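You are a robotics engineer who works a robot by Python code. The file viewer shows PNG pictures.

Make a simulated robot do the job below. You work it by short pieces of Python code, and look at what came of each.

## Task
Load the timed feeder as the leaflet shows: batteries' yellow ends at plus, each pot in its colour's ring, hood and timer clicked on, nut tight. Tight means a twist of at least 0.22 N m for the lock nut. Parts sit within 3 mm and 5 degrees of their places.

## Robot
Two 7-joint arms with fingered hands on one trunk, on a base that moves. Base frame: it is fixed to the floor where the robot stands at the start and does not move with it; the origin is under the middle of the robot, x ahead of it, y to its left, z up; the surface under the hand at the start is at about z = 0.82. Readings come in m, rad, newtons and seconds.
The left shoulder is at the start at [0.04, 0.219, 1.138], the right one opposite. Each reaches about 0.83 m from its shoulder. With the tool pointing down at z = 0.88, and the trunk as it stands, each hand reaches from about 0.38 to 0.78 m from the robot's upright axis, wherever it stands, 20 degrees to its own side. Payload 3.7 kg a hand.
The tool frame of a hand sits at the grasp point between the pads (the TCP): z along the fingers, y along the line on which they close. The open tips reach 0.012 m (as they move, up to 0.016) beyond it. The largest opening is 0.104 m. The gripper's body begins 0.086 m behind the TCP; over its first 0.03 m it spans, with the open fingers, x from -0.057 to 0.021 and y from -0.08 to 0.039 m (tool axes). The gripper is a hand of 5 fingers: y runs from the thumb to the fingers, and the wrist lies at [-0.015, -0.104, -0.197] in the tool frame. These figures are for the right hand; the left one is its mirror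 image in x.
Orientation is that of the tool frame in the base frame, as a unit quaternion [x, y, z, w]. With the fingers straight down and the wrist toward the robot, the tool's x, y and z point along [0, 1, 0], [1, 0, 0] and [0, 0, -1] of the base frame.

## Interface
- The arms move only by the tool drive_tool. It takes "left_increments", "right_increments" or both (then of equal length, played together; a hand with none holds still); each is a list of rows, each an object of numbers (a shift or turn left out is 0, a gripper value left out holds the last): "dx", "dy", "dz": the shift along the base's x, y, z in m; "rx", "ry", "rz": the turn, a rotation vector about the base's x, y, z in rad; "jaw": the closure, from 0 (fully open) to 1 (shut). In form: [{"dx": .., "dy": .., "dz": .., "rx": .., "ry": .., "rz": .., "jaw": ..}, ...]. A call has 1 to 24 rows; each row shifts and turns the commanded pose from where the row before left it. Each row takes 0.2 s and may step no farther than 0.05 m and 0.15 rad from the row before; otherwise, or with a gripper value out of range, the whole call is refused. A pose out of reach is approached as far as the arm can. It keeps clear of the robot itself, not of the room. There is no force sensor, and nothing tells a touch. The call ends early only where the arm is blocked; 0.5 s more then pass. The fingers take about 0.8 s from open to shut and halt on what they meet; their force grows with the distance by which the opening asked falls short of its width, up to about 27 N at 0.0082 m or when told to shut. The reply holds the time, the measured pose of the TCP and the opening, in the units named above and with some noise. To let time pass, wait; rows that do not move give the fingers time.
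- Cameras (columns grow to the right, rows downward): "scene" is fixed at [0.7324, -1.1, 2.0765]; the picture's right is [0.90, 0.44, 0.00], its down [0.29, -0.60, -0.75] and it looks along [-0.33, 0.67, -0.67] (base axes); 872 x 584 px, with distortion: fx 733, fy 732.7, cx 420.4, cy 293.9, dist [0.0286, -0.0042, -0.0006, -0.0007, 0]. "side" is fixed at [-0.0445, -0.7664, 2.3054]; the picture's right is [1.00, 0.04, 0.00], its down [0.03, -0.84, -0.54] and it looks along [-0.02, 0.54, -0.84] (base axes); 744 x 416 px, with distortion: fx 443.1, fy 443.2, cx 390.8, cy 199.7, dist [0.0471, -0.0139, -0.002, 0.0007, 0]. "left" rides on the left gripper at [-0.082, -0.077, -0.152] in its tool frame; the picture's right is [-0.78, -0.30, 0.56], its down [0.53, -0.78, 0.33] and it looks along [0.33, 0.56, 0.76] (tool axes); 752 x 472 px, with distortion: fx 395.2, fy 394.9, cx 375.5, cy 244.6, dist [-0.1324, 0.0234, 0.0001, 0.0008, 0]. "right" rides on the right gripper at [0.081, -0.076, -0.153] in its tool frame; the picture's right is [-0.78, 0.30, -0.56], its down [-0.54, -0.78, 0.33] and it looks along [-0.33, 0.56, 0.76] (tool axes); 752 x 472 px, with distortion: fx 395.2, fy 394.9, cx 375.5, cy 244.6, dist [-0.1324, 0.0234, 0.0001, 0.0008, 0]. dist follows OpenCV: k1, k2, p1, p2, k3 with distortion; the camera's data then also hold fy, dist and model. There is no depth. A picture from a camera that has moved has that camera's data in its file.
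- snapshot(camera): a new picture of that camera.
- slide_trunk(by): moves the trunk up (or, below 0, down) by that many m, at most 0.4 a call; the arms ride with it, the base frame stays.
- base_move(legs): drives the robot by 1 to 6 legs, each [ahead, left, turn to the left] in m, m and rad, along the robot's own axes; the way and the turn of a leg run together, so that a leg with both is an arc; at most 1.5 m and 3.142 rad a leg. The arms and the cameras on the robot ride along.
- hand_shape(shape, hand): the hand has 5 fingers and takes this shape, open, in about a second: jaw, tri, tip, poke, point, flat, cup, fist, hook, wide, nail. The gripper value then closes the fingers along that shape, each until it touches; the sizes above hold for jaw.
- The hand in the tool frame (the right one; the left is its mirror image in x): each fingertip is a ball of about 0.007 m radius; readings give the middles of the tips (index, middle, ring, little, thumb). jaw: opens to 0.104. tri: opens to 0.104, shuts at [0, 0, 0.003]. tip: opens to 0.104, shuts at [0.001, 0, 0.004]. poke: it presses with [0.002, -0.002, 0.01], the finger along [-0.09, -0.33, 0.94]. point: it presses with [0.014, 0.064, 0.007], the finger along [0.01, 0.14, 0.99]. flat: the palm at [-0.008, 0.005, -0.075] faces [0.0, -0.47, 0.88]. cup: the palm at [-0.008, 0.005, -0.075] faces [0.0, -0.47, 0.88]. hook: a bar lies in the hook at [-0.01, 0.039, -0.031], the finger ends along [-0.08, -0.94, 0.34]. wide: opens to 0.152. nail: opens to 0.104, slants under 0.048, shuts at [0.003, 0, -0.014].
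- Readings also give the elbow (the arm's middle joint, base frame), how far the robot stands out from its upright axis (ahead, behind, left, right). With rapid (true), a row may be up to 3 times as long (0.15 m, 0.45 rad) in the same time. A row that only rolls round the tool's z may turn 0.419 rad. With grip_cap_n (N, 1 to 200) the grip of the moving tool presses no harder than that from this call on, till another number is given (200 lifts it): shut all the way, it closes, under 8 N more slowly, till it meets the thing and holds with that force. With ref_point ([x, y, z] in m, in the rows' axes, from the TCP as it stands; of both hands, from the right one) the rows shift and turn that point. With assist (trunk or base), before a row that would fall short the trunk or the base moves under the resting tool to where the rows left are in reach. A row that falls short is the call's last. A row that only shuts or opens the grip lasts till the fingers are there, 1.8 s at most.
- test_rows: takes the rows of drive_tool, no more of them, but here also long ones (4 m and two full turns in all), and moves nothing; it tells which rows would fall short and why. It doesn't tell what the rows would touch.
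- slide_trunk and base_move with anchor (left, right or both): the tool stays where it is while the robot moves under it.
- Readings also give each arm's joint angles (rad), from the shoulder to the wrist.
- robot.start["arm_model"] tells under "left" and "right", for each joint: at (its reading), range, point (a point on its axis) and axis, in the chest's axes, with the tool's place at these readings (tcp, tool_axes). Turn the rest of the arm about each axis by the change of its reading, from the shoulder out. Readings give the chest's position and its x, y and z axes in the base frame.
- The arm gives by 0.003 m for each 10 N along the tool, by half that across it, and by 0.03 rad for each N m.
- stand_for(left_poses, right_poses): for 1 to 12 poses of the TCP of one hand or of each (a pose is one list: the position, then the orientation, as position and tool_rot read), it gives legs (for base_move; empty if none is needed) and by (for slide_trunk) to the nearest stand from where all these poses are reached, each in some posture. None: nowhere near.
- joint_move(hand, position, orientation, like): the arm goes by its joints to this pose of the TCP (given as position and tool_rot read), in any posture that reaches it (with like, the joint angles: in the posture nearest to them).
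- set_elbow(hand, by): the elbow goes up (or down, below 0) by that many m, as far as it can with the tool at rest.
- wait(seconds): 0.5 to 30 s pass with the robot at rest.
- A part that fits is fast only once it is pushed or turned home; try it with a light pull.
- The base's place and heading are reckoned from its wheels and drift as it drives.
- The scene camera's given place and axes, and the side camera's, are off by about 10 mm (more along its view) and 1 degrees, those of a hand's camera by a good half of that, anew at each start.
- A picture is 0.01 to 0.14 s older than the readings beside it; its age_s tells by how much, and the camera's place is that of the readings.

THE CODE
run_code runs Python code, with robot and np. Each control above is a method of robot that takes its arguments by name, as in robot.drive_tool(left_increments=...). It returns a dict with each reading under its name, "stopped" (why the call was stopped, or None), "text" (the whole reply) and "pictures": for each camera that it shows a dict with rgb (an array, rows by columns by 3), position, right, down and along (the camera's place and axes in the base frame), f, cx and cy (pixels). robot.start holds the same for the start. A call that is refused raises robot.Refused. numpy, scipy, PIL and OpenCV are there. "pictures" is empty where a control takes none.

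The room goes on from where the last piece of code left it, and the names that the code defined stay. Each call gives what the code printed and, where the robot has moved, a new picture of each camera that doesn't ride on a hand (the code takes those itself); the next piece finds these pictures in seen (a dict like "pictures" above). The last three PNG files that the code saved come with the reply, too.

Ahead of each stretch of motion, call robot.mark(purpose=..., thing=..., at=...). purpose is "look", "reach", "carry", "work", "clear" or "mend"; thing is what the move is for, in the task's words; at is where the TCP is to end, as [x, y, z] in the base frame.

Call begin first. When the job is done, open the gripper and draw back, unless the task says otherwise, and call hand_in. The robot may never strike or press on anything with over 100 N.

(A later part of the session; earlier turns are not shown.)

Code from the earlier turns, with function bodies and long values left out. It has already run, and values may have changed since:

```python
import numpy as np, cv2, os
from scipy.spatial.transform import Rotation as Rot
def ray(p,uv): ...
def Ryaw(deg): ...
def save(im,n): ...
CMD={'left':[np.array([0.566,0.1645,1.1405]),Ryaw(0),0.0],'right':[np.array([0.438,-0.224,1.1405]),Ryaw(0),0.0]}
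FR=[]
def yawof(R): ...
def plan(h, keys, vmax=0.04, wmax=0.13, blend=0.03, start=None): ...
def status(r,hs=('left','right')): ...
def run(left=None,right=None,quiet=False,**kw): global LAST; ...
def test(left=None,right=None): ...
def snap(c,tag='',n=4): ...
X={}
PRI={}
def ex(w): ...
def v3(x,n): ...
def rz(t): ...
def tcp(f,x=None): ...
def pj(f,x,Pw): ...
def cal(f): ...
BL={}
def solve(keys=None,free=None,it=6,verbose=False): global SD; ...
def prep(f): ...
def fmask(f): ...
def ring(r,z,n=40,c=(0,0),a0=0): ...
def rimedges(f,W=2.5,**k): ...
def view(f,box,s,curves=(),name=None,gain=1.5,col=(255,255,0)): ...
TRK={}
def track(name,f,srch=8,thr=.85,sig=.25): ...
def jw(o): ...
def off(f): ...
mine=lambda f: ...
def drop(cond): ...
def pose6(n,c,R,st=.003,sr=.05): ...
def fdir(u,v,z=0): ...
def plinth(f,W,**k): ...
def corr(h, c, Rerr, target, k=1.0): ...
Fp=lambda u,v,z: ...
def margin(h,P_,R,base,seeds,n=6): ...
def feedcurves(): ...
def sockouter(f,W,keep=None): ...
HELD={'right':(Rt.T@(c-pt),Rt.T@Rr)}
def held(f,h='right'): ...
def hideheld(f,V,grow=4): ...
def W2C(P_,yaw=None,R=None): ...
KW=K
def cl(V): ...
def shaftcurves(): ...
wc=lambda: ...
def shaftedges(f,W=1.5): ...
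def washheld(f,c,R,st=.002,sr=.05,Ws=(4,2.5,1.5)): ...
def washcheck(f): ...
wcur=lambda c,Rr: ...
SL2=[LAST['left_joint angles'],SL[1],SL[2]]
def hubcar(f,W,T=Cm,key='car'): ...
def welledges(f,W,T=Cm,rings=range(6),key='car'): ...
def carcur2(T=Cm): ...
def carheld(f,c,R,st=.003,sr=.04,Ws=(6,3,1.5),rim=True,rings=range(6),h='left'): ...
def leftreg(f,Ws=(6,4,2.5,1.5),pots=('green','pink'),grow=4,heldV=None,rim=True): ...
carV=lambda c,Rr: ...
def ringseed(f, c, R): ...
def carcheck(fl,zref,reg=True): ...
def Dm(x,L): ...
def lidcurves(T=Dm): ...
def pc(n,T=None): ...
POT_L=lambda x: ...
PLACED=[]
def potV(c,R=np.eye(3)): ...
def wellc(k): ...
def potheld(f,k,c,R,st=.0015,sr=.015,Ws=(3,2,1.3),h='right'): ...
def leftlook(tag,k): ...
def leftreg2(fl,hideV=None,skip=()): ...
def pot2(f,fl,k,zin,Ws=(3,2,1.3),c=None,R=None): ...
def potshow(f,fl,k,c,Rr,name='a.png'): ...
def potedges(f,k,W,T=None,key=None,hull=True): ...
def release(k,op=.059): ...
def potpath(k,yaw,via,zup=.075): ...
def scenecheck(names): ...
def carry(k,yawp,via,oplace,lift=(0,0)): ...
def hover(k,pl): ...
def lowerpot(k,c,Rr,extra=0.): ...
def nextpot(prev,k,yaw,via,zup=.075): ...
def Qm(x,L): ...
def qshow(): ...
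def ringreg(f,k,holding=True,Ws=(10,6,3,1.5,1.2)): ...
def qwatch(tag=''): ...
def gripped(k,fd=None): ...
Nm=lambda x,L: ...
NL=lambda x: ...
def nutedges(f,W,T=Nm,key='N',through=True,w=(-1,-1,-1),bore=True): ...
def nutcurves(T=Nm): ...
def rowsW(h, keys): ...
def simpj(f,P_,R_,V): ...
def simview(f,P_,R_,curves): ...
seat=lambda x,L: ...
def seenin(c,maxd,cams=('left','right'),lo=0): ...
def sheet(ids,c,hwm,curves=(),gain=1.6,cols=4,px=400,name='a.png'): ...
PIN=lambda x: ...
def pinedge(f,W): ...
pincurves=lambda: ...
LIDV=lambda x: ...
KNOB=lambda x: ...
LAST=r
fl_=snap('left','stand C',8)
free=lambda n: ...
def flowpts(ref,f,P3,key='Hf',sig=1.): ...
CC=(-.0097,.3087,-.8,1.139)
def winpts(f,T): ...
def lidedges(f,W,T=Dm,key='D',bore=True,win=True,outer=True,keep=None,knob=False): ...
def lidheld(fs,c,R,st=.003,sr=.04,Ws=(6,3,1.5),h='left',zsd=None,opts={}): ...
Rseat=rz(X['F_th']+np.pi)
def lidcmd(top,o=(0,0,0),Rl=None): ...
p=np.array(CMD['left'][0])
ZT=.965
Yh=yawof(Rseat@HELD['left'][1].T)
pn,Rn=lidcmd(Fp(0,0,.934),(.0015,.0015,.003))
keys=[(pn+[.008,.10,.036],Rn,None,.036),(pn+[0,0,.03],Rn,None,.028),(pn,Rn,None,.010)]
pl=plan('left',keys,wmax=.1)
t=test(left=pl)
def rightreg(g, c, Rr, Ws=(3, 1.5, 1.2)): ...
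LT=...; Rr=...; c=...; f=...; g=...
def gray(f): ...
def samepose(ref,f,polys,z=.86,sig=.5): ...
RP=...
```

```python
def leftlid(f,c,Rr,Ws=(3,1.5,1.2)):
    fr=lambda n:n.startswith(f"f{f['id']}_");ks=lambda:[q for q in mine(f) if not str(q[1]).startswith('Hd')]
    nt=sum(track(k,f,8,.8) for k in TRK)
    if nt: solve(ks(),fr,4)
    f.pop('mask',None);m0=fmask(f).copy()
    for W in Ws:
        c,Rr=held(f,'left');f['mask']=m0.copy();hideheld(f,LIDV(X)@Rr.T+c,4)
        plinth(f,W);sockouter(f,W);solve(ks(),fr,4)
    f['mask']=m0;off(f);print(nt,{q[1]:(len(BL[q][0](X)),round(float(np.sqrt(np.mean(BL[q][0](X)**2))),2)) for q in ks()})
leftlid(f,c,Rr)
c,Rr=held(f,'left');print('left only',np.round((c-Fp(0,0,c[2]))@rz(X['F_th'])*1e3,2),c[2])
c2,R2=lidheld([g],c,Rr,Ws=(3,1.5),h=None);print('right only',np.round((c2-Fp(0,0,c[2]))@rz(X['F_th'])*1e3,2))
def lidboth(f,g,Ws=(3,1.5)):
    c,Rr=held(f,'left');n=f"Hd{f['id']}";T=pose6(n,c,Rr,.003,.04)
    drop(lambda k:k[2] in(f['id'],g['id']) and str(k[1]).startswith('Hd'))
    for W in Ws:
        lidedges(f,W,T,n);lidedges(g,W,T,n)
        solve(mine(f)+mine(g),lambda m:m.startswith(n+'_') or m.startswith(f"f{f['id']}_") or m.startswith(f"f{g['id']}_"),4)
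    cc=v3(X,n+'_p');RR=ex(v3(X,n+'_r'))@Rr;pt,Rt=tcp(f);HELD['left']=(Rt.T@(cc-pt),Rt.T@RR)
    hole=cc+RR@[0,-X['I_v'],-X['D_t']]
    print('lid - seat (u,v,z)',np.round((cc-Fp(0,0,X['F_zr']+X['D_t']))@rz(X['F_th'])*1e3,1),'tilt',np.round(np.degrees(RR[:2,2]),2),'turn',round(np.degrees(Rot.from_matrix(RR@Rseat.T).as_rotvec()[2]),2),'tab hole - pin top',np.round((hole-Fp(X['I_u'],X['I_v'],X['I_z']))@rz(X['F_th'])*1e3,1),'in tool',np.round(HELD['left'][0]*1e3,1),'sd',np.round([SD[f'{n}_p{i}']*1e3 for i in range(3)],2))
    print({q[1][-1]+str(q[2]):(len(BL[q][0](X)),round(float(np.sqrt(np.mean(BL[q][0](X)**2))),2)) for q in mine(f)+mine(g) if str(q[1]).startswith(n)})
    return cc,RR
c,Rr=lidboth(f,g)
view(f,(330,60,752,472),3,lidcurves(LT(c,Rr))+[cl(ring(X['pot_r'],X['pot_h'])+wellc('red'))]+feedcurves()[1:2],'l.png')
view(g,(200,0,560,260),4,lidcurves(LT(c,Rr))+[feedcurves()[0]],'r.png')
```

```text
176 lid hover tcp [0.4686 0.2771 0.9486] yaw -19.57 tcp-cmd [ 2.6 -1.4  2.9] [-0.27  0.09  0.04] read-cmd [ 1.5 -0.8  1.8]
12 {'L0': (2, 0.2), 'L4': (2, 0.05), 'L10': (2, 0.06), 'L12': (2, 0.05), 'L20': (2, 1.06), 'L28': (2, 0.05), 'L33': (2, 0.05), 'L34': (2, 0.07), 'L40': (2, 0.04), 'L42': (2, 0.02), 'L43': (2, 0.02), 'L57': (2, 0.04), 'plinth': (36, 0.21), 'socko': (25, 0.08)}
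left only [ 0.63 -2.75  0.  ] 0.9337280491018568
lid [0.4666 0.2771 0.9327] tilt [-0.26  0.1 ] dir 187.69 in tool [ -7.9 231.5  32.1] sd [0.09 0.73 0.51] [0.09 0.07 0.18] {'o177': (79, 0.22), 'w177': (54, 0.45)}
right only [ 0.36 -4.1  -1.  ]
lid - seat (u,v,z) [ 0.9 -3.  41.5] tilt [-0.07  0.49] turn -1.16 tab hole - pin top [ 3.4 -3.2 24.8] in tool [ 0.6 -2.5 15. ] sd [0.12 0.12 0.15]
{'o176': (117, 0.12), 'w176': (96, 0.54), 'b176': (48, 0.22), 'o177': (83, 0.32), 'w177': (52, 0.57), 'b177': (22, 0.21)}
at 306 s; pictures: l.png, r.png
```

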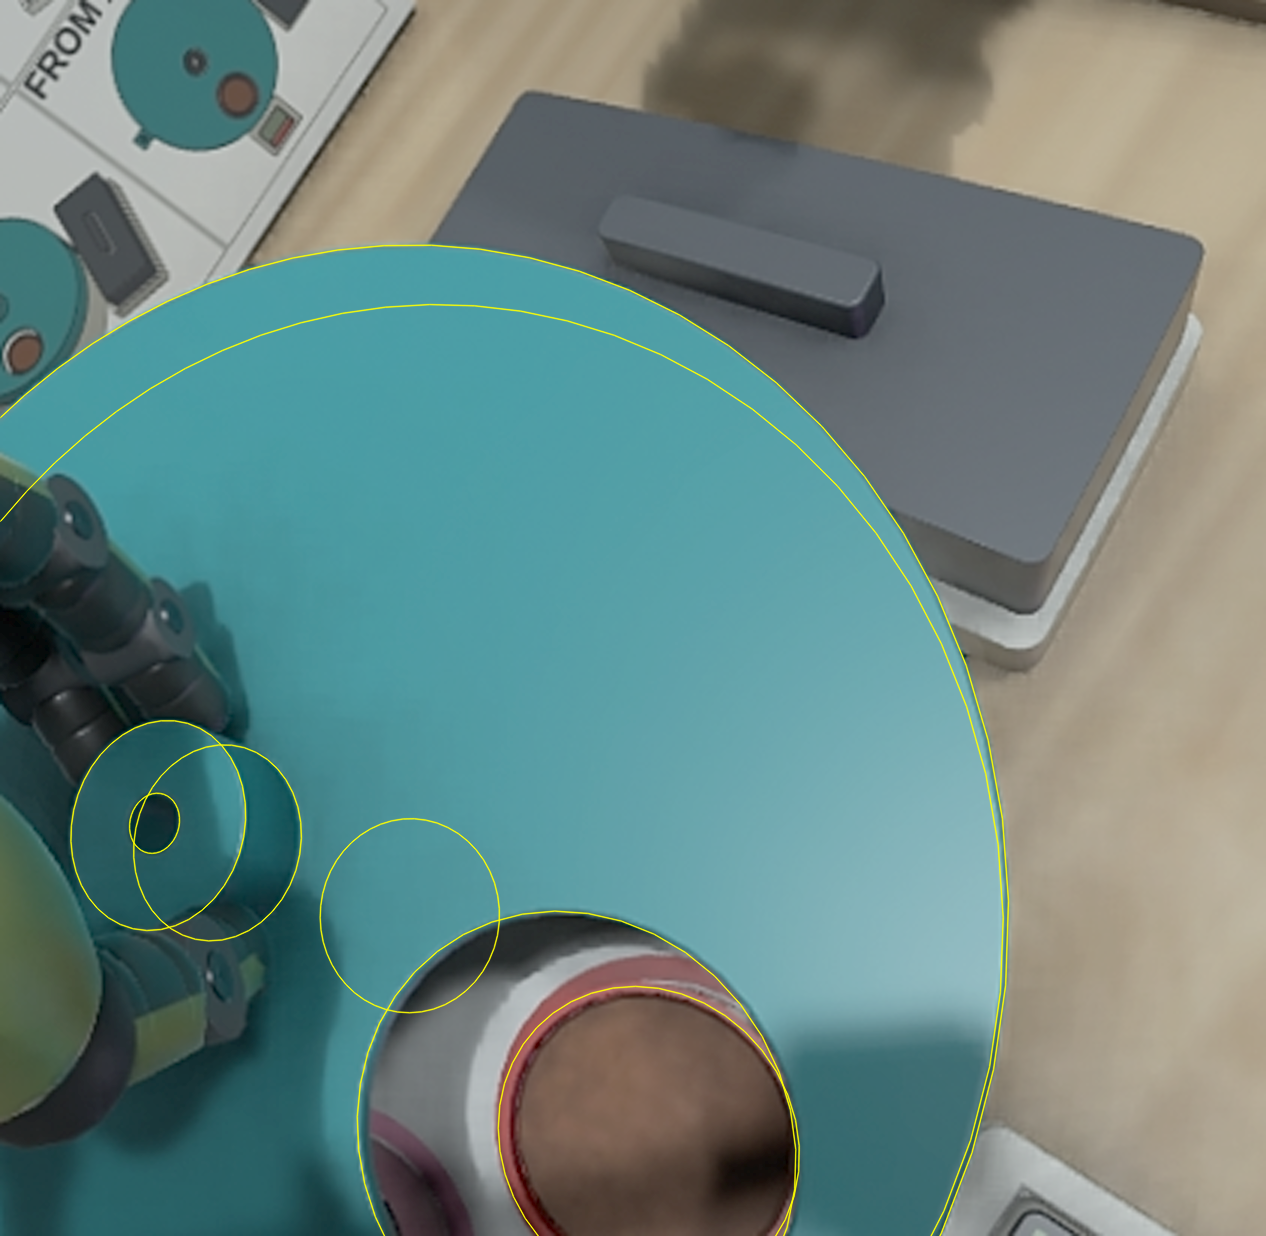

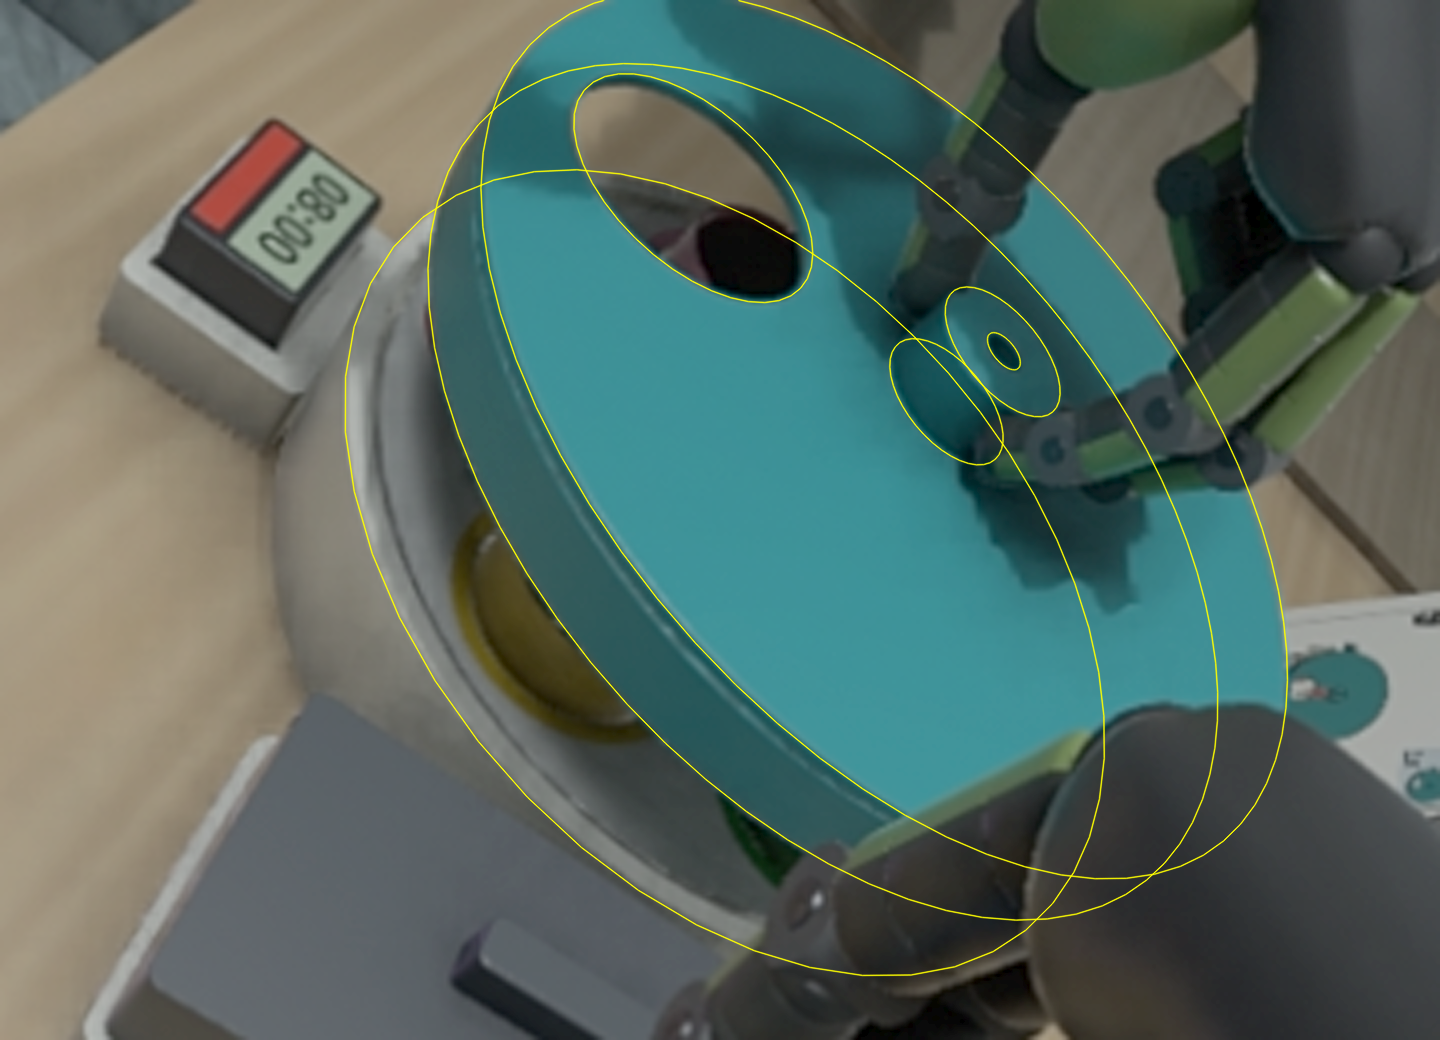

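```python
def lidcheck(tag):
    f=snap('left',tag,6);g=snap('right',tag,6);prep(f);prep(g);samepose(FR[170],g,RP)
    c,Rr=held(f,'left');c,Rr=lidheld([f],c,Rr,Ws=(8,3,1.5));leftlid(f,c,Rr);c,Rr=lidboth(f,g)
    a=view(f,(340,270,680,472),3,lidcurves(LT(c,Rr))[2:]+[cl(ring(X['pot_r'],X['pot_h'])+wellc('red'))]);b=view(g,(230,20,500,250),3,[lidcurves(LT(c,Rr))[k] for k in(4,5)])
    H_=max(a.shape[0],b.shape[0]);pad=lambda m:np.pad(m,((0,H_-m.shape[0]),(0,0),(0,0)));save(np.hstack([pad(a),pad(b)]),'a.png')
    return f,g,c,Rr
ZS=X['F_zr']+X['D_t']
E=Rr@Rseat.T;j=CMD['left'][2]
p1,Rn=corr('left',c,E,Fp(0,0,.9305));p2,_=corr('left',c,E,Fp(0,0,.9235));p0,R0,_=CMD['left']
Rm=ex(.5*Rot.from_matrix(Rn@R0.T).as_rotvec())@R0
r=run(left=[((p0+p1)/2,Rm,j),(p1,Rn,j)]+[(p1+(p2-p1)*s,Rn,j) for s in(.25,.55,.85,1.)])
f,g,c,Rr=lidcheck('lid on stud')
```

```text
t 307.1 rows 6
left pos [0.4689 0.2868 0.94  ] err mm [ 3.8 -1.   3.4] rot err deg [-0.11  0.02  0.06] open 0.0225 q [1.182, 0.279, -1.145, 1.899, 0.679, -1.674, 1.007]
same pose 40 of 40 flow [ 0.03 -1.  ] rms 0.06
179 lid on stud tcp [0.4936 0.0471 0.9638] yaw 98.62 tcp-cmd [ 0.2 -2.5  1.8] [ 0.19  0.44 -0.37] read-cmd [-0.4 -2.1  3.7]
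lid [0.4654 0.2814 0.9246] tilt [0.03 0.01] dir 189.89 in tool [ 0.6 -2.6 14.7] sd [0.04 0.05 0.12] [0.08 0.06 0.05] {'o178': (117, 0.11), 'w178': (96, 0.47), 'b178': (48, 0.08)}
178 lid on stud tcp [0.4674 0.2788 0.9402] yaw -18.22 tcp-cmd [ 2.8 -2.3  3.6] [0.01 0.06 0.24] read-cmd [ 3.8 -1.1  3.4]
13 {'L0': (2, 0.21), 'L4': (2, 0.05), 'L10': (2, 0.08), 'L12': (2, 0.05), 'L20': (2, 0.41), 'L28': (2, 0.06), 'L33': (2, 0.07), 'L35': (2, 0.09), 'L40': (2, 0.12), 'L42': (2, 0.05), 'L43': (2, 0.03), 'L57': (2, 0.07), 'L61': (2, 0.05), 'plinth': (40, 0.13)}
lid - seat (u,v,z) [-0.2 -1.2 33.4] tilt [-0.13 -0.09] turn 0.27 tab hole - pin top [-0.7 -1.2 17.9] in tool [ 0.6 -2.6 14.9] sd [0.11 0.15 0.14]
{'o178': (117, 0.11), 'w178': (96, 0.49), 'b178': (48, 0.2), 'o179': (89, 0.32), 'w179': (55, 0.6), 'b179': (22, 0.23)}
at 307 s; pictures: scene, side, a.png
```

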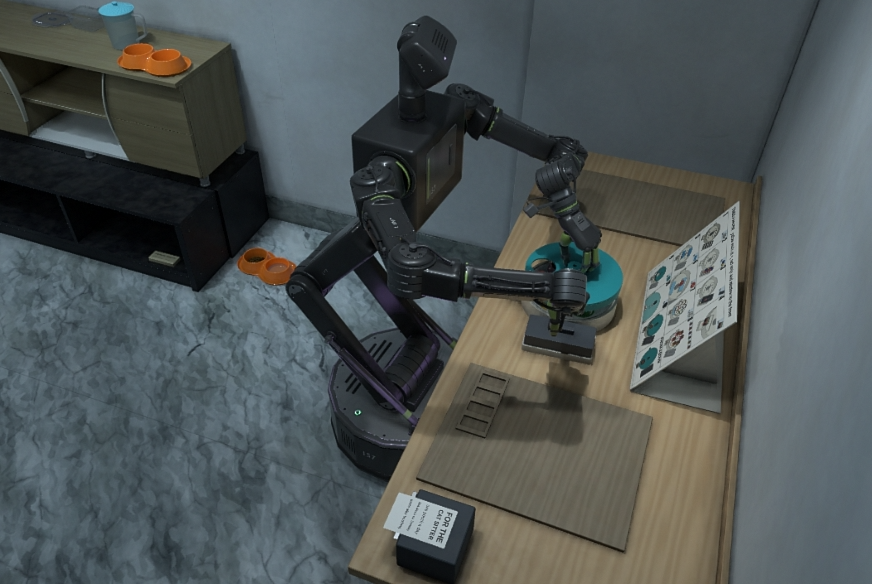

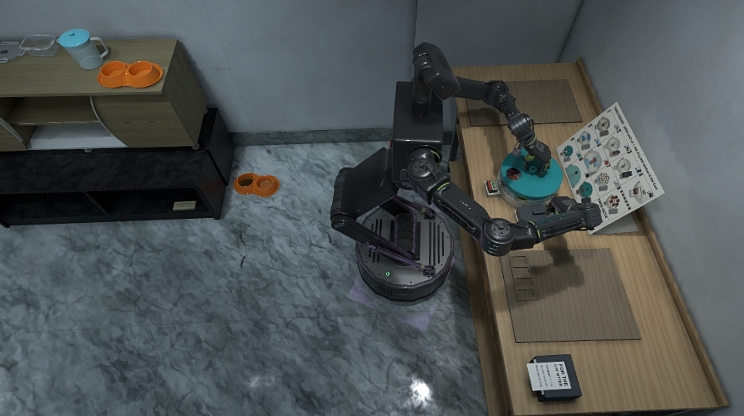

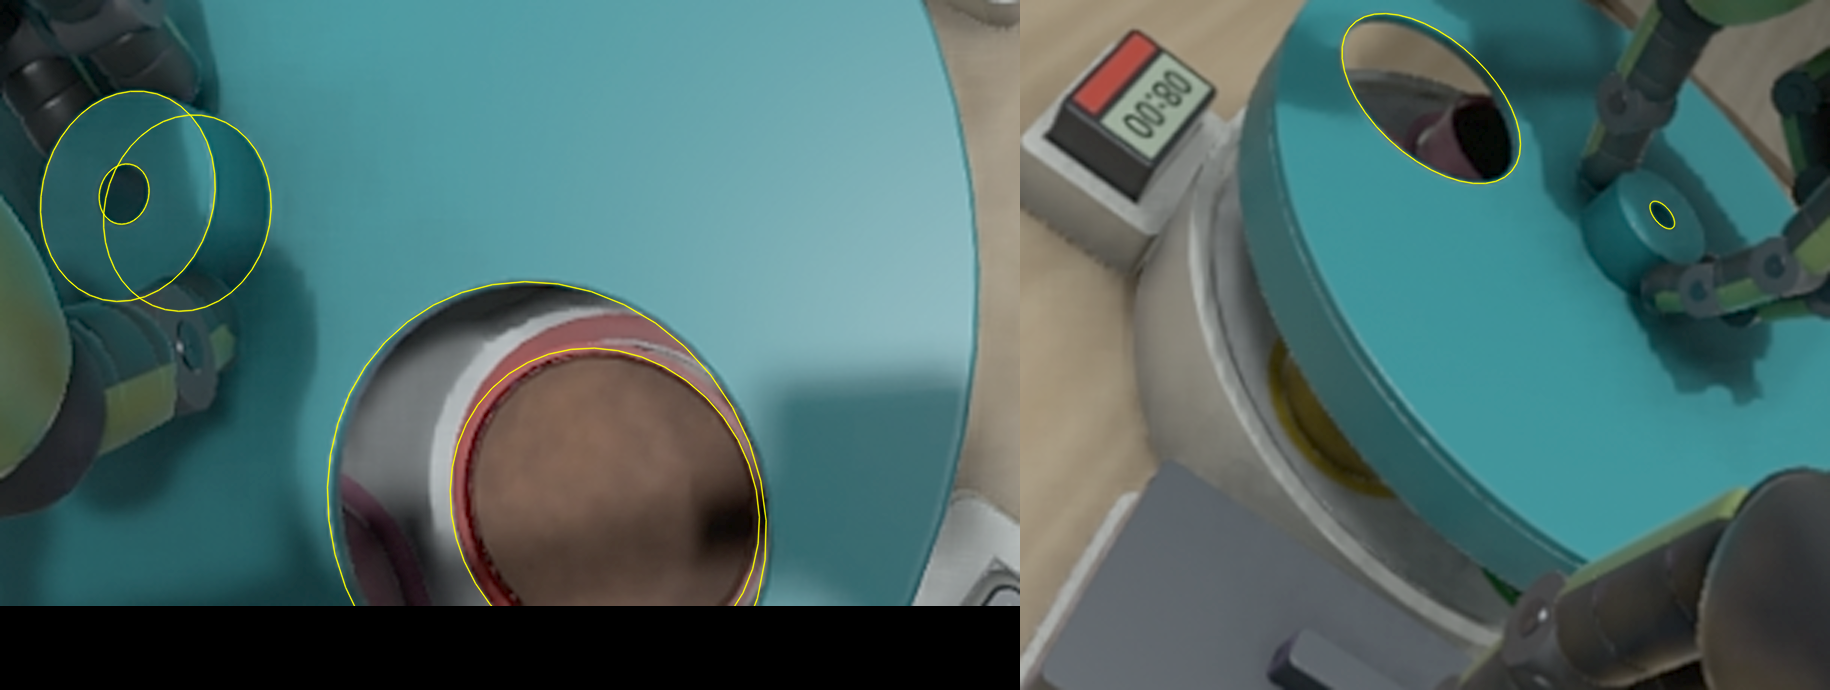

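```python
p0,R0,j=CMD['left'];dv=rz(X['s2_2']).T@fdir(.1,.7,0)
r=run(left=[(p0+dv*min(1,s*4)+[0,0,-.0155*s],R0,j) for s in(.1,.28,.52,.76,.93,1.)])
f,g,c,Rr=lidcheck('lid over pin')
```

```text
t 308.6 rows 6
left pos [0.4678 0.2882 0.9254] err mm [ 2.7 -0.4  4.3] rot err deg [-0.11  0.02  0.06] open 0.0225 q [1.154, 0.288, -1.162, 1.902, 0.653, -1.649, 1.012]
same pose 40 of 40 flow [ 0.01 -0.98] rms 0.06
181 lid over pin tcp [0.4934 0.0472 0.9639] yaw 98.58 tcp-cmd [ 0.  -2.5  1.9] [ 0.16  0.42 -0.41] read-cmd [-0.5 -2.   3.8]
lid [0.4651 0.2832 0.9105] tilt [-0.    0.08] dir 189.77 in tool [ 0.5 -2.7 14.6] sd [0.04 0.06 0.12] [0.08 0.06 0.05] {'o180': (117, 0.11), 'w180': (96, 0.44), 'b180': (48, 0.12)}
180 lid over pin tcp [0.4665 0.2799 0.9257] yaw -18.32 tcp-cmd [ 1.9 -1.9  4.5] [-0.04  0.08  0.15] read-cmd [ 2.7 -0.4  4.3]
9 {'L4': (2, 0.06), 'L12': (2, 0.07), 'L20': (2, 0.12), 'L28': (2, 0.05), 'L33': (2, 0.1), 'L35': (2, 0.08), 'L42': (2, 0.05), 'L57': (2, 0.11), 'L61': (2, 0.13), 'plinth': (43, 0.18)}
lid - seat (u,v,z) [-0.9 -0.  18.8] tilt [-0.14  0.03] turn 0.06 tab hole - pin top [-1.  -0.1  3.1] in tool [ 0.5 -2.6 14.8] sd [0.11 0.14 0.15]
{'o180': (116, 0.12), 'w180': (96, 0.44), 'b180': (48, 0.2), 'o181': (85, 0.28), 'w181': (50, 0.64), 'b181': (22, 0.19)}
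at 309 s; pictures: scene, side, a.png
```

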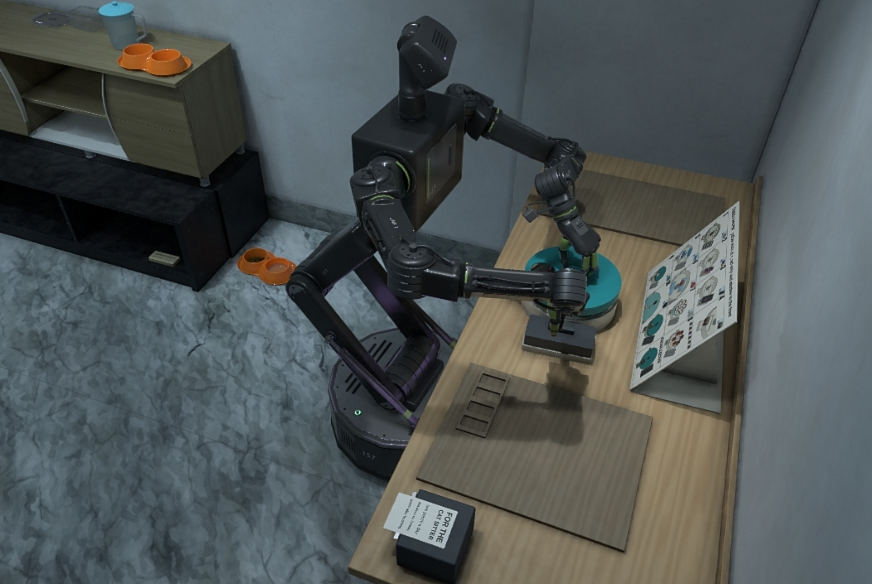

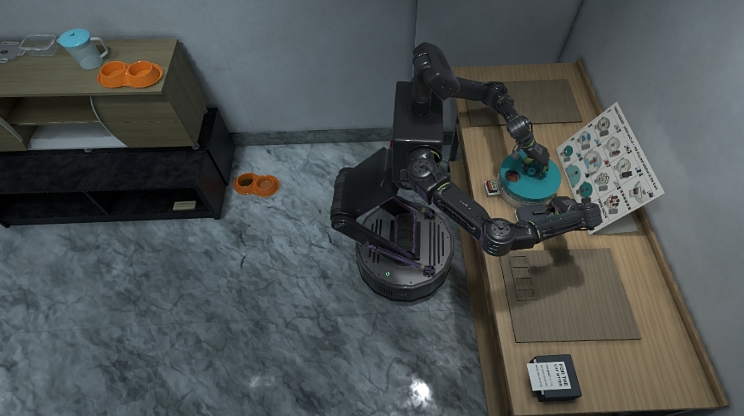

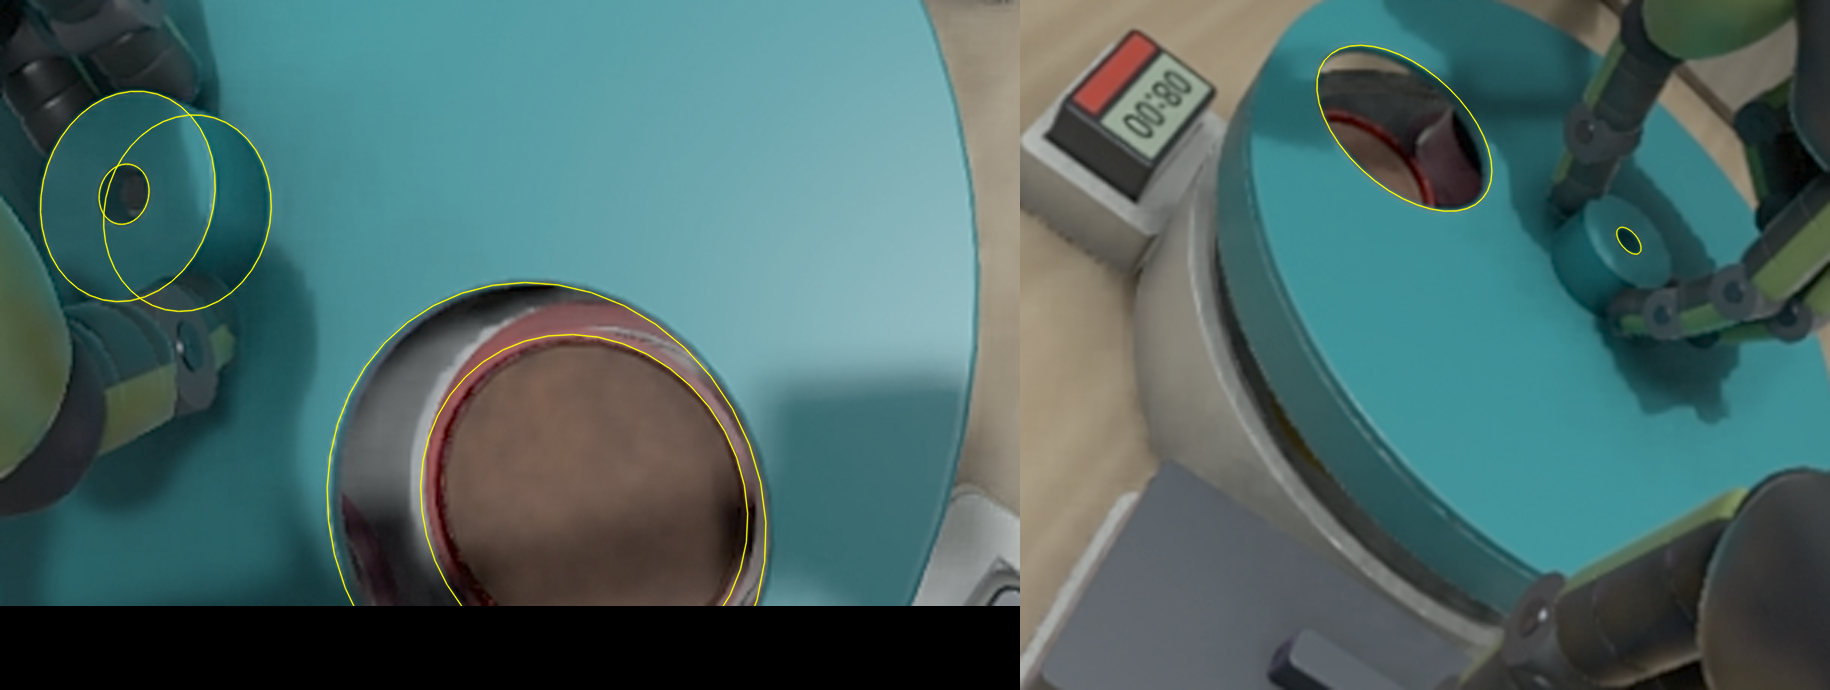

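```python
p0,R0,j=CMD['left'];dv=rz(X['s2_2']).T@fdir(.9,0,0)
r=run(left=[(p0+dv*min(1,s*5)+[0,0,-.008*s],R0,j) for s in(.12,.35,.62,.87,1.)])
f,g,c,Rr=lidcheck('tab on pin')
```

```text
t 309.9 rows 5
left pos [0.4685 0.2883 0.9152] err mm [ 2.5 -0.4  2.1] rot err deg [ 0.21 -0.03 -0.1 ] open 0.0225 q [1.138, 0.291, -1.175, 1.895, 0.634, -1.632, 1.011]
same pose 40 of 40 flow [-0.02 -0.91] rms 0.06
183 tab on pin tcp [0.4933 0.0472 0.9639] yaw 98.58 tcp-cmd [-0.  -2.5  1.9] [ 0.16  0.42 -0.41] read-cmd [-0.3 -2.   3.7]
lid [0.4656 0.2829 0.9013] tilt [-0.26 -0.24] dir 189.92 in tool [ 0.4 -2.9 14. ] sd [0.04 0.06 0.16] [0.08 0.06 0.06] {'o182': (118, 0.14), 'w182': (97, 0.41), 'b182': (35, 0.5)}
182 tab on pin tcp [0.4675 0.2798 0.9166] yaw -18.27 tcp-cmd [ 2.1 -2.2  3.4] [0.06 0.04 0.19] read-cmd [ 2.5 -0.4  2.1]
9 {'L4': (2, 0.03), 'L12': (2, 0.07), 'L20': (2, 0.07), 'L28': (2, 0.05), 'L33': (2, 0.09), 'L35': (2, 0.06), 'L42': (2, 0.06), 'L57': (2, 0.12), 'L61': (2, 0.08), 'plinth': (45, 0.17)}
lid - seat (u,v,z) [-0.2 -0.4  9.8] tilt [-0.56 -0.15] turn 0.19 tab hole - pin top [-0.4 -0.4 -5.7] in tool [ 0.4 -2.7 14.7] sd [0.1  0.14 0.15]
{'o182': (117, 0.13), 'w182': (96, 0.39), 'b182': (33, 0.51), 'o183': (84, 0.26), 'w183': (47, 0.55), 'b183': (17, 0.57)}
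at 310 s; pictures: scene, side, a.png
```

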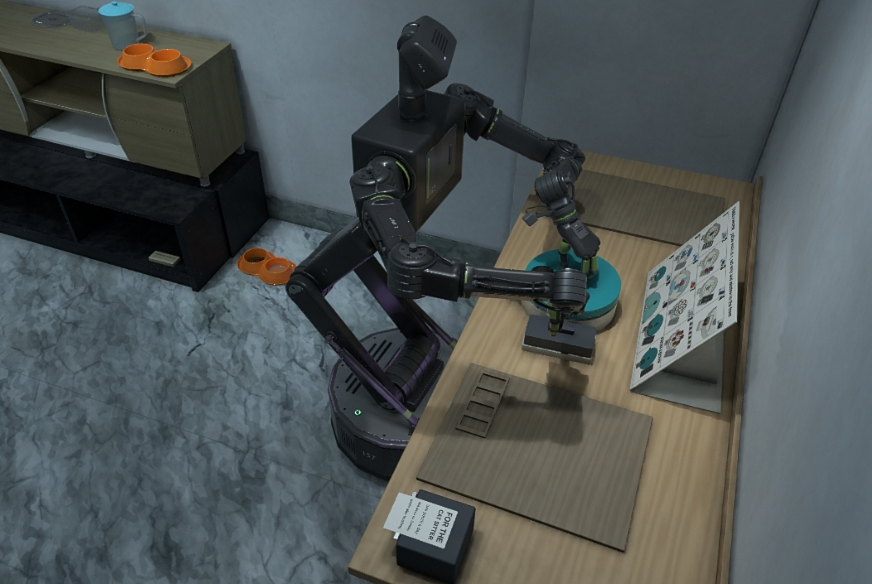

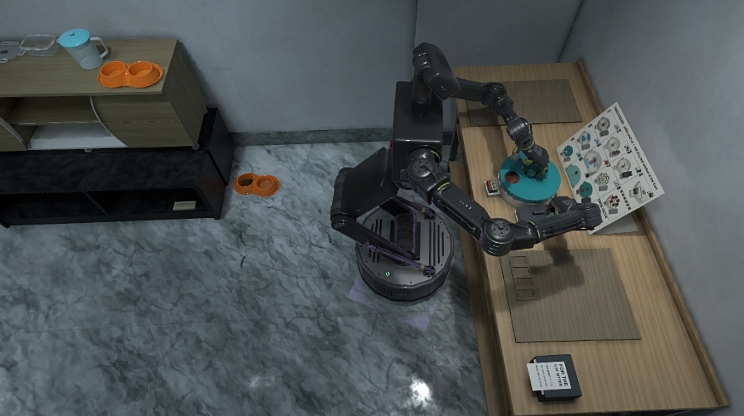

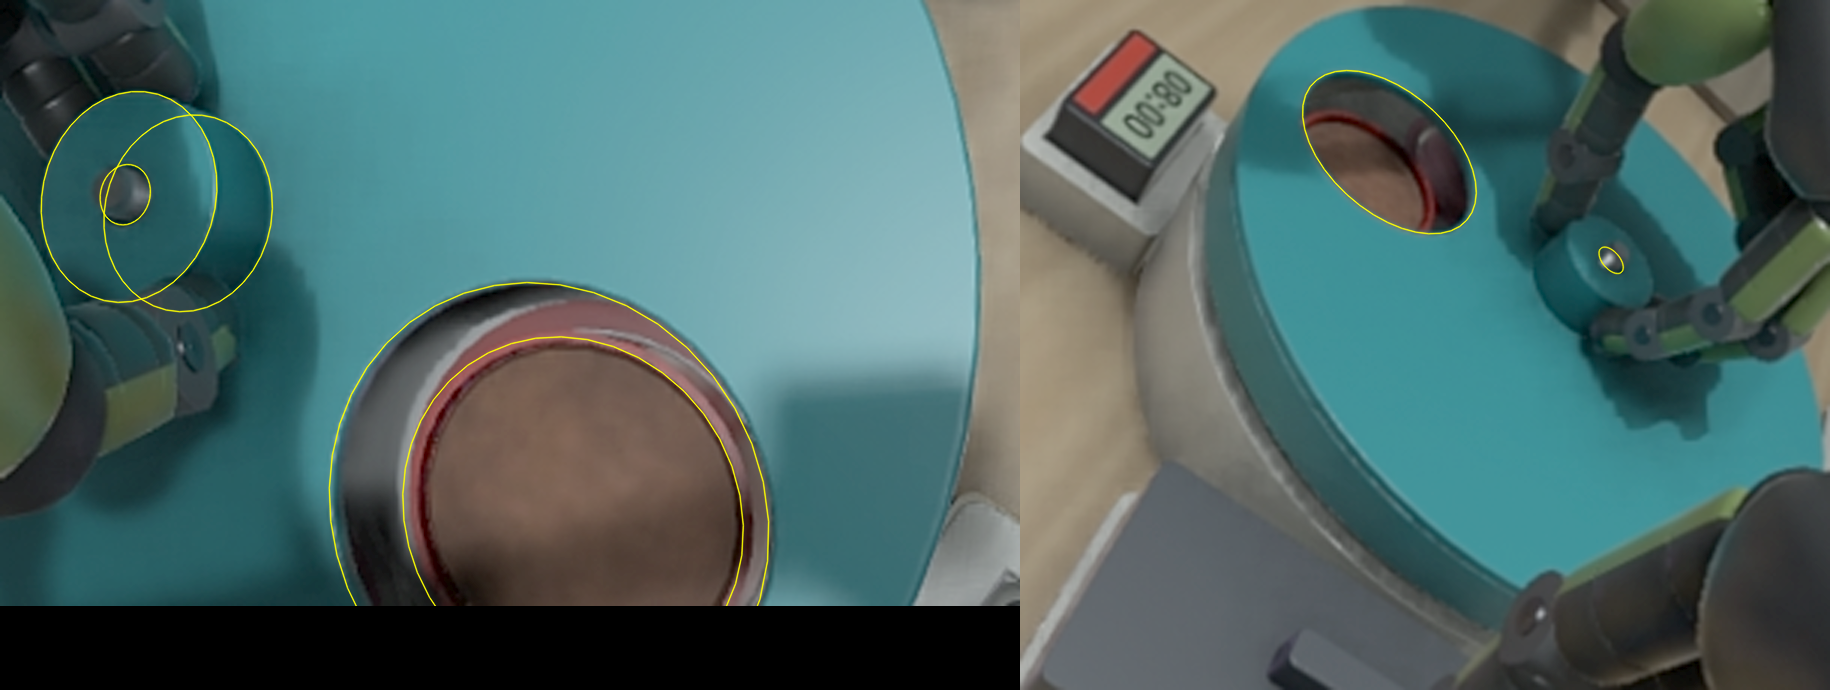

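```python
_le=lidedges
def lidedges(f,W,T=Dm,key='D',bore=False,**k): return _le(f,W,T,key,bore=False,**k)
p0,R0,j=CMD['left']
r=run(left=[(p0+[0,0,-.0108*s],R0,j) for s in(.2,.48,.74,.92,1.)])
f,g,c,Rr=lidcheck('lid seated')
```

```text
t 311.3 rows 5
left pos [0.4688 0.287  0.9102] err mm [ 2.8 -1.7  7.9] rot err deg [-0.02 -0.48 -0.11] open 0.0172 q [1.134, 0.298, -1.199, 1.894, 0.62, -1.606, 1.025]
same pose 40 of 40 flow [ 0.06 -0.84] rms 0.07
185 lid seated tcp [0.493  0.0473 0.9638] yaw 98.55 tcp-cmd [-0.3 -2.3  1.8] [ 0.16  0.39 -0.44] read-cmd [-1.8 -2.1  3.5]
lid [0.4643 0.2816 0.8946] tilt [ 0.09 -0.29] dir 189.8 in tool [ 0.6 -4.  14.2] sd [0.09 0.12 0.43] [0.14 0.1  0.14] {'o184': (117, 0.14), 'w184': (95, 0.3)}
184 lid seated tcp [0.4683 0.2793 0.9094] yaw -18.23 tcp-cmd [ 2.9 -2.7  7.1] [-0.12 -0.4   0.24] read-cmd [ 2.8 -1.7  7.9]
9 {'L4': (2, 0.06), 'L12': (2, 0.07), 'L20': (2, 0.03), 'L28': (2, 0.01), 'L33': (2, 0.11), 'L35': (2, 0.07), 'L42': (2, 0.06), 'L57': (2, 0.1), 'L61': (2, 0.06), 'plinth': (42, 0.17)}
lid - seat (u,v,z) [-0.2 -0.2  2.2] tilt [-0.25 -0.19] turn -0.2 tab hole - pin top [  0.4  -0.1 -13. ] in tool [ 0.4 -3.6 15.7] sd [0.11 0.16 0.18]
{'o184': (116, 0.14), 'w184': (36, 0.79), 'o185': (75, 0.25), 'w185': (46, 0.5)}
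at 311 s; pictures: scene, side, a.png
```

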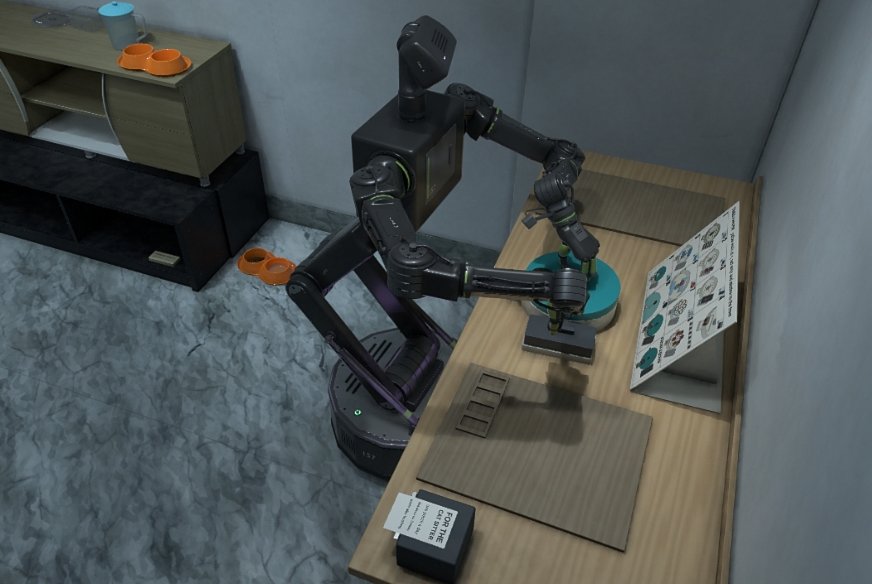

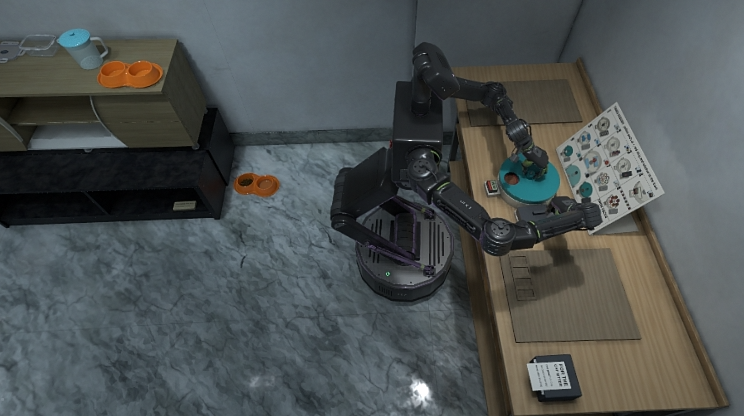

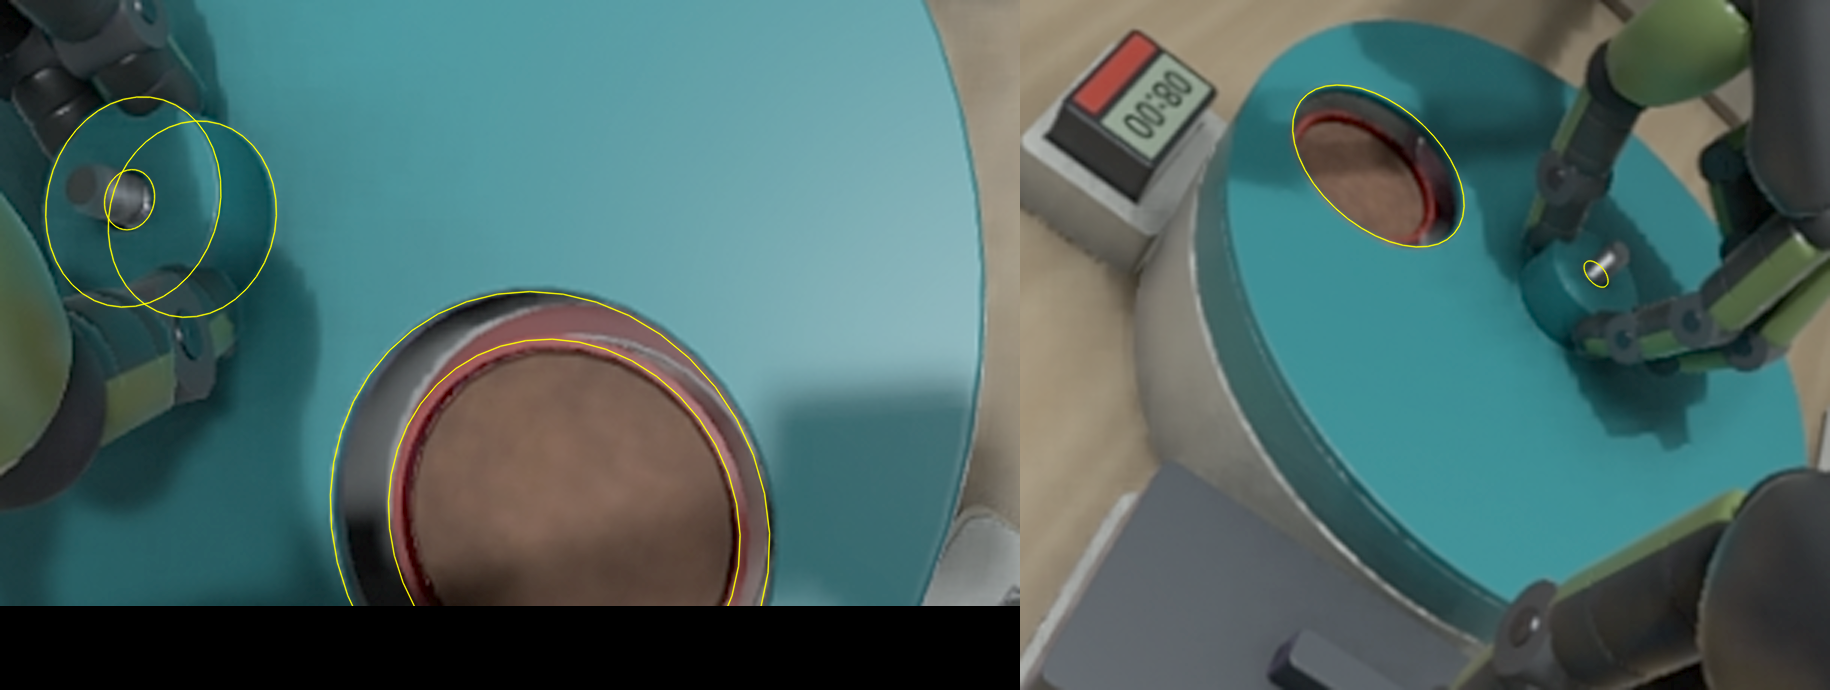

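```python
X['ZS']=.8932;PRI['ZS']=(.8932,.001)
seat=lambda x,L:np.atleast_2d(L)@rz(x['F_th']+np.pi).T+Fp(0,0,x['ZS'])
cur=lidcurves(seat)+pincurves()+[cl(ring(.016,z,12)+Fp(0,0,.92)) for z in(0,.0147)]
cands=[((.47,.52,.93),-80),((.47,.52,.93),-95),((.45,.50,.91),-85),((.42,.51,.93),-70)]
ims=[simview(fl_,P_,Ryaw(y),cur) for P_,y in cands]
save(np.vstack([np.hstack(ims[:2]),np.hstack(ims[2:])]),'a.png')
for P_,y in cands:
    C_=np.array(P_)+Ryaw(y)@[-.082,-.077,-.152];d=Fp(0,0,.92)-C_
    print(P_,y,margin('left',P_,Ryaw(y),CC,SL2+[LAST['left_joint angles']]),np.round(np.linalg.norm(d),3),round(np.degrees(np.arcsin(-d[2]/np.linalg.norm(d)))))
print(LAST['left_fingertips'])
```

```text
(0.47, 0.52, 0.93) -80 0.87 0.353 27
(0.47, 0.52, 0.93) -95 0.7 0.368 26
(0.45, 0.5, 0.91) -85 0.81 0.338 25
(0.42, 0.51, 0.93) -70 0.57 0.351 28
[[-0.0059, 0.0105, 0.0022], [0.0104, 0.0142, 0.0035], [0.0251, -0.0045, -0.0665], [0.036, -0.0056, -0.0712], [0.0007, -0.0217, 0.0012]]
at 311 s; pictures: a.png
```

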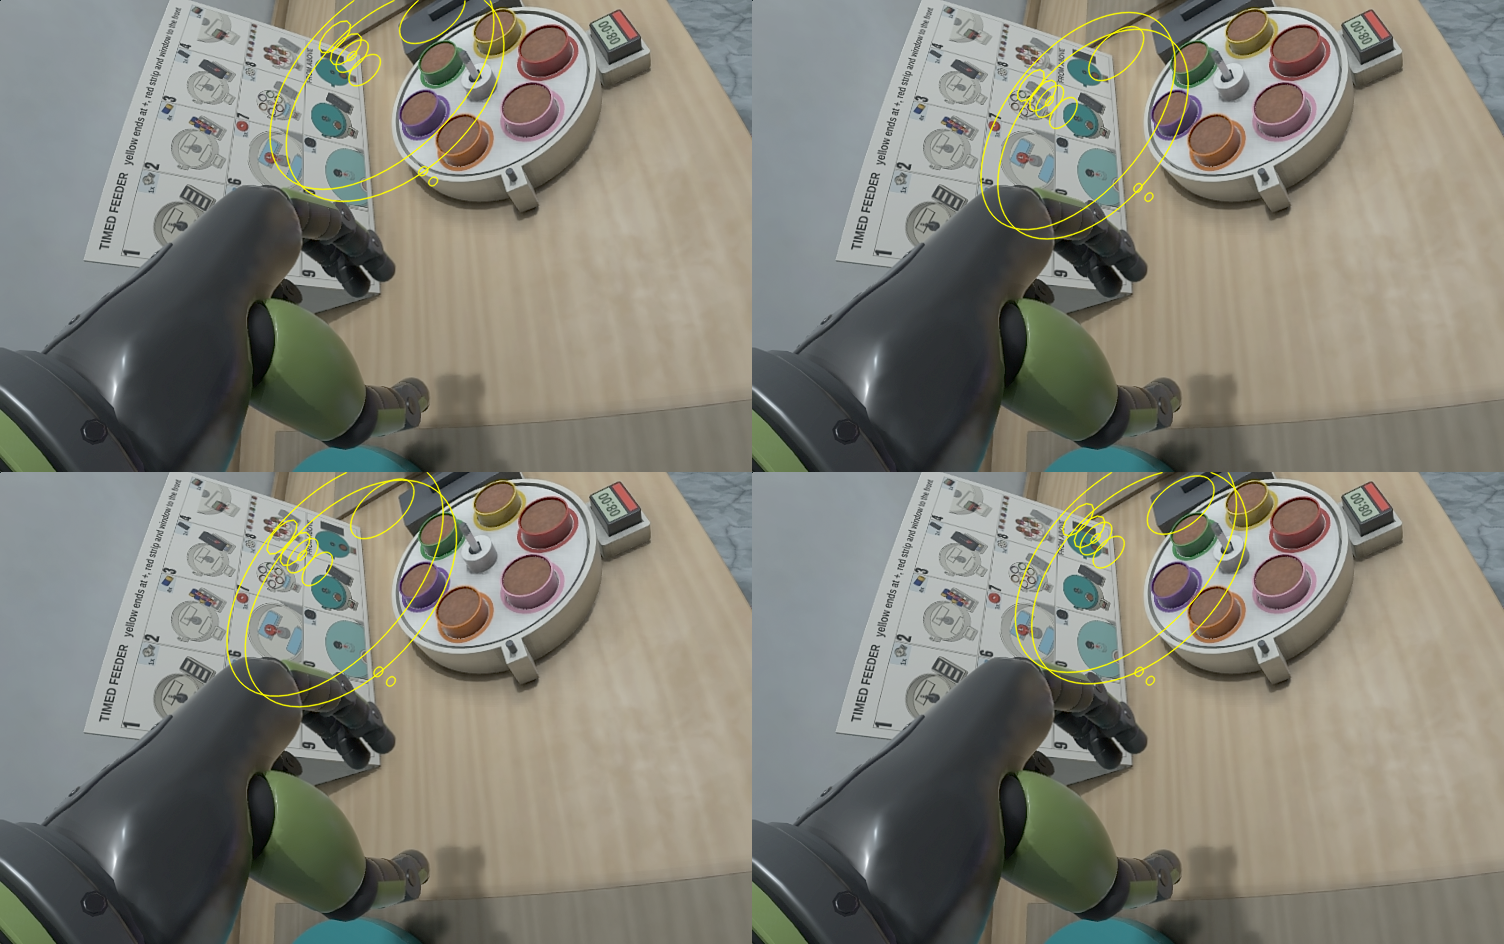

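```python
p0,R0,j=CMD['left'];CMD['left'][2]=jw(.052)
st=(p0+[0,0,.0035],R0,jw(.052))
keys=[(p0+[0,0,.028],None,None,.016),(p0+[0,.01,.06],None,None,.03),KW((.465,.42,.96),-55,None,.04),KW((.46,.52,.925),-85,None,.035)]
pl=plan('left',keys,wmax=.14,start=st);CMD['left'][2]=j;t=test(left=[st]+pl)
if 'short' not in t['text']:
    robot.mark(purpose='clear',thing='lid',at=[float(v) for v in pl[-1][0]])
    r=run(left=[(p0+[0,0,.002],R0,jw(.052)),st,st],quiet=True);status(r,['left'])
    if r['left_opening']>.045:
        r=run(left=pl)
        f=snap('left','lid on',8);g=snap('right','lid on',8);prep(f);prep(g);samepose(FR[170],g,RP);off(f)
        view(f,(150,0,550,260),4,[],'l.png');view(g,(200,0,560,260),4,[],'r.png')
```

```text
14 rows: every row is in reach
left fingertips at the last pose, as now bent (base frame): [[0.457, 0.515, 0.925], [0.474, 0.513, 0.924], [0.487, 0.533, 0.994], [0.498, 0.536, 0.999], [0.463, 0.548, 0.926]]
left pos [0.4682 0.2885 0.9087] err mm [ 2.2 -0.2  2.9] rot err deg [0.15 0.06 0.06] open 0.0526 q [1.134, 0.3, -1.196, 1.894, 0.628, -1.609, 1.021]
t 316.0 rows 13
left pos [0.4625 0.5257 0.9293] err mm [ 2.7 -1.   4.3] rot err deg [-0.01  0.11  0.1 ] open 0.053 q [1.018, 0.901, -0.82, 1.663, 1.74, -1.454, -0.836]
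same pose 40 of 40 flow [ 0.06 -0.43] rms 0.07
187 lid on tcp [0.4935 0.0481 0.9646] yaw 98.60 tcp-cmd [ 0.1 -1.6  2.6] [ 0.03  0.43 -0.39] read-cmd [ 0.1 -0.8  4.4]
186 lid on tcp [0.4629 0.5195 0.9285] yaw -84.85 tcp-cmd [ 2.9 -0.5  3.5] [0.09 0.17 0.15] read-cmd [ 2.7 -1.   4.3]
at 316 s; pictures: scene, side, l.png, r.png
```

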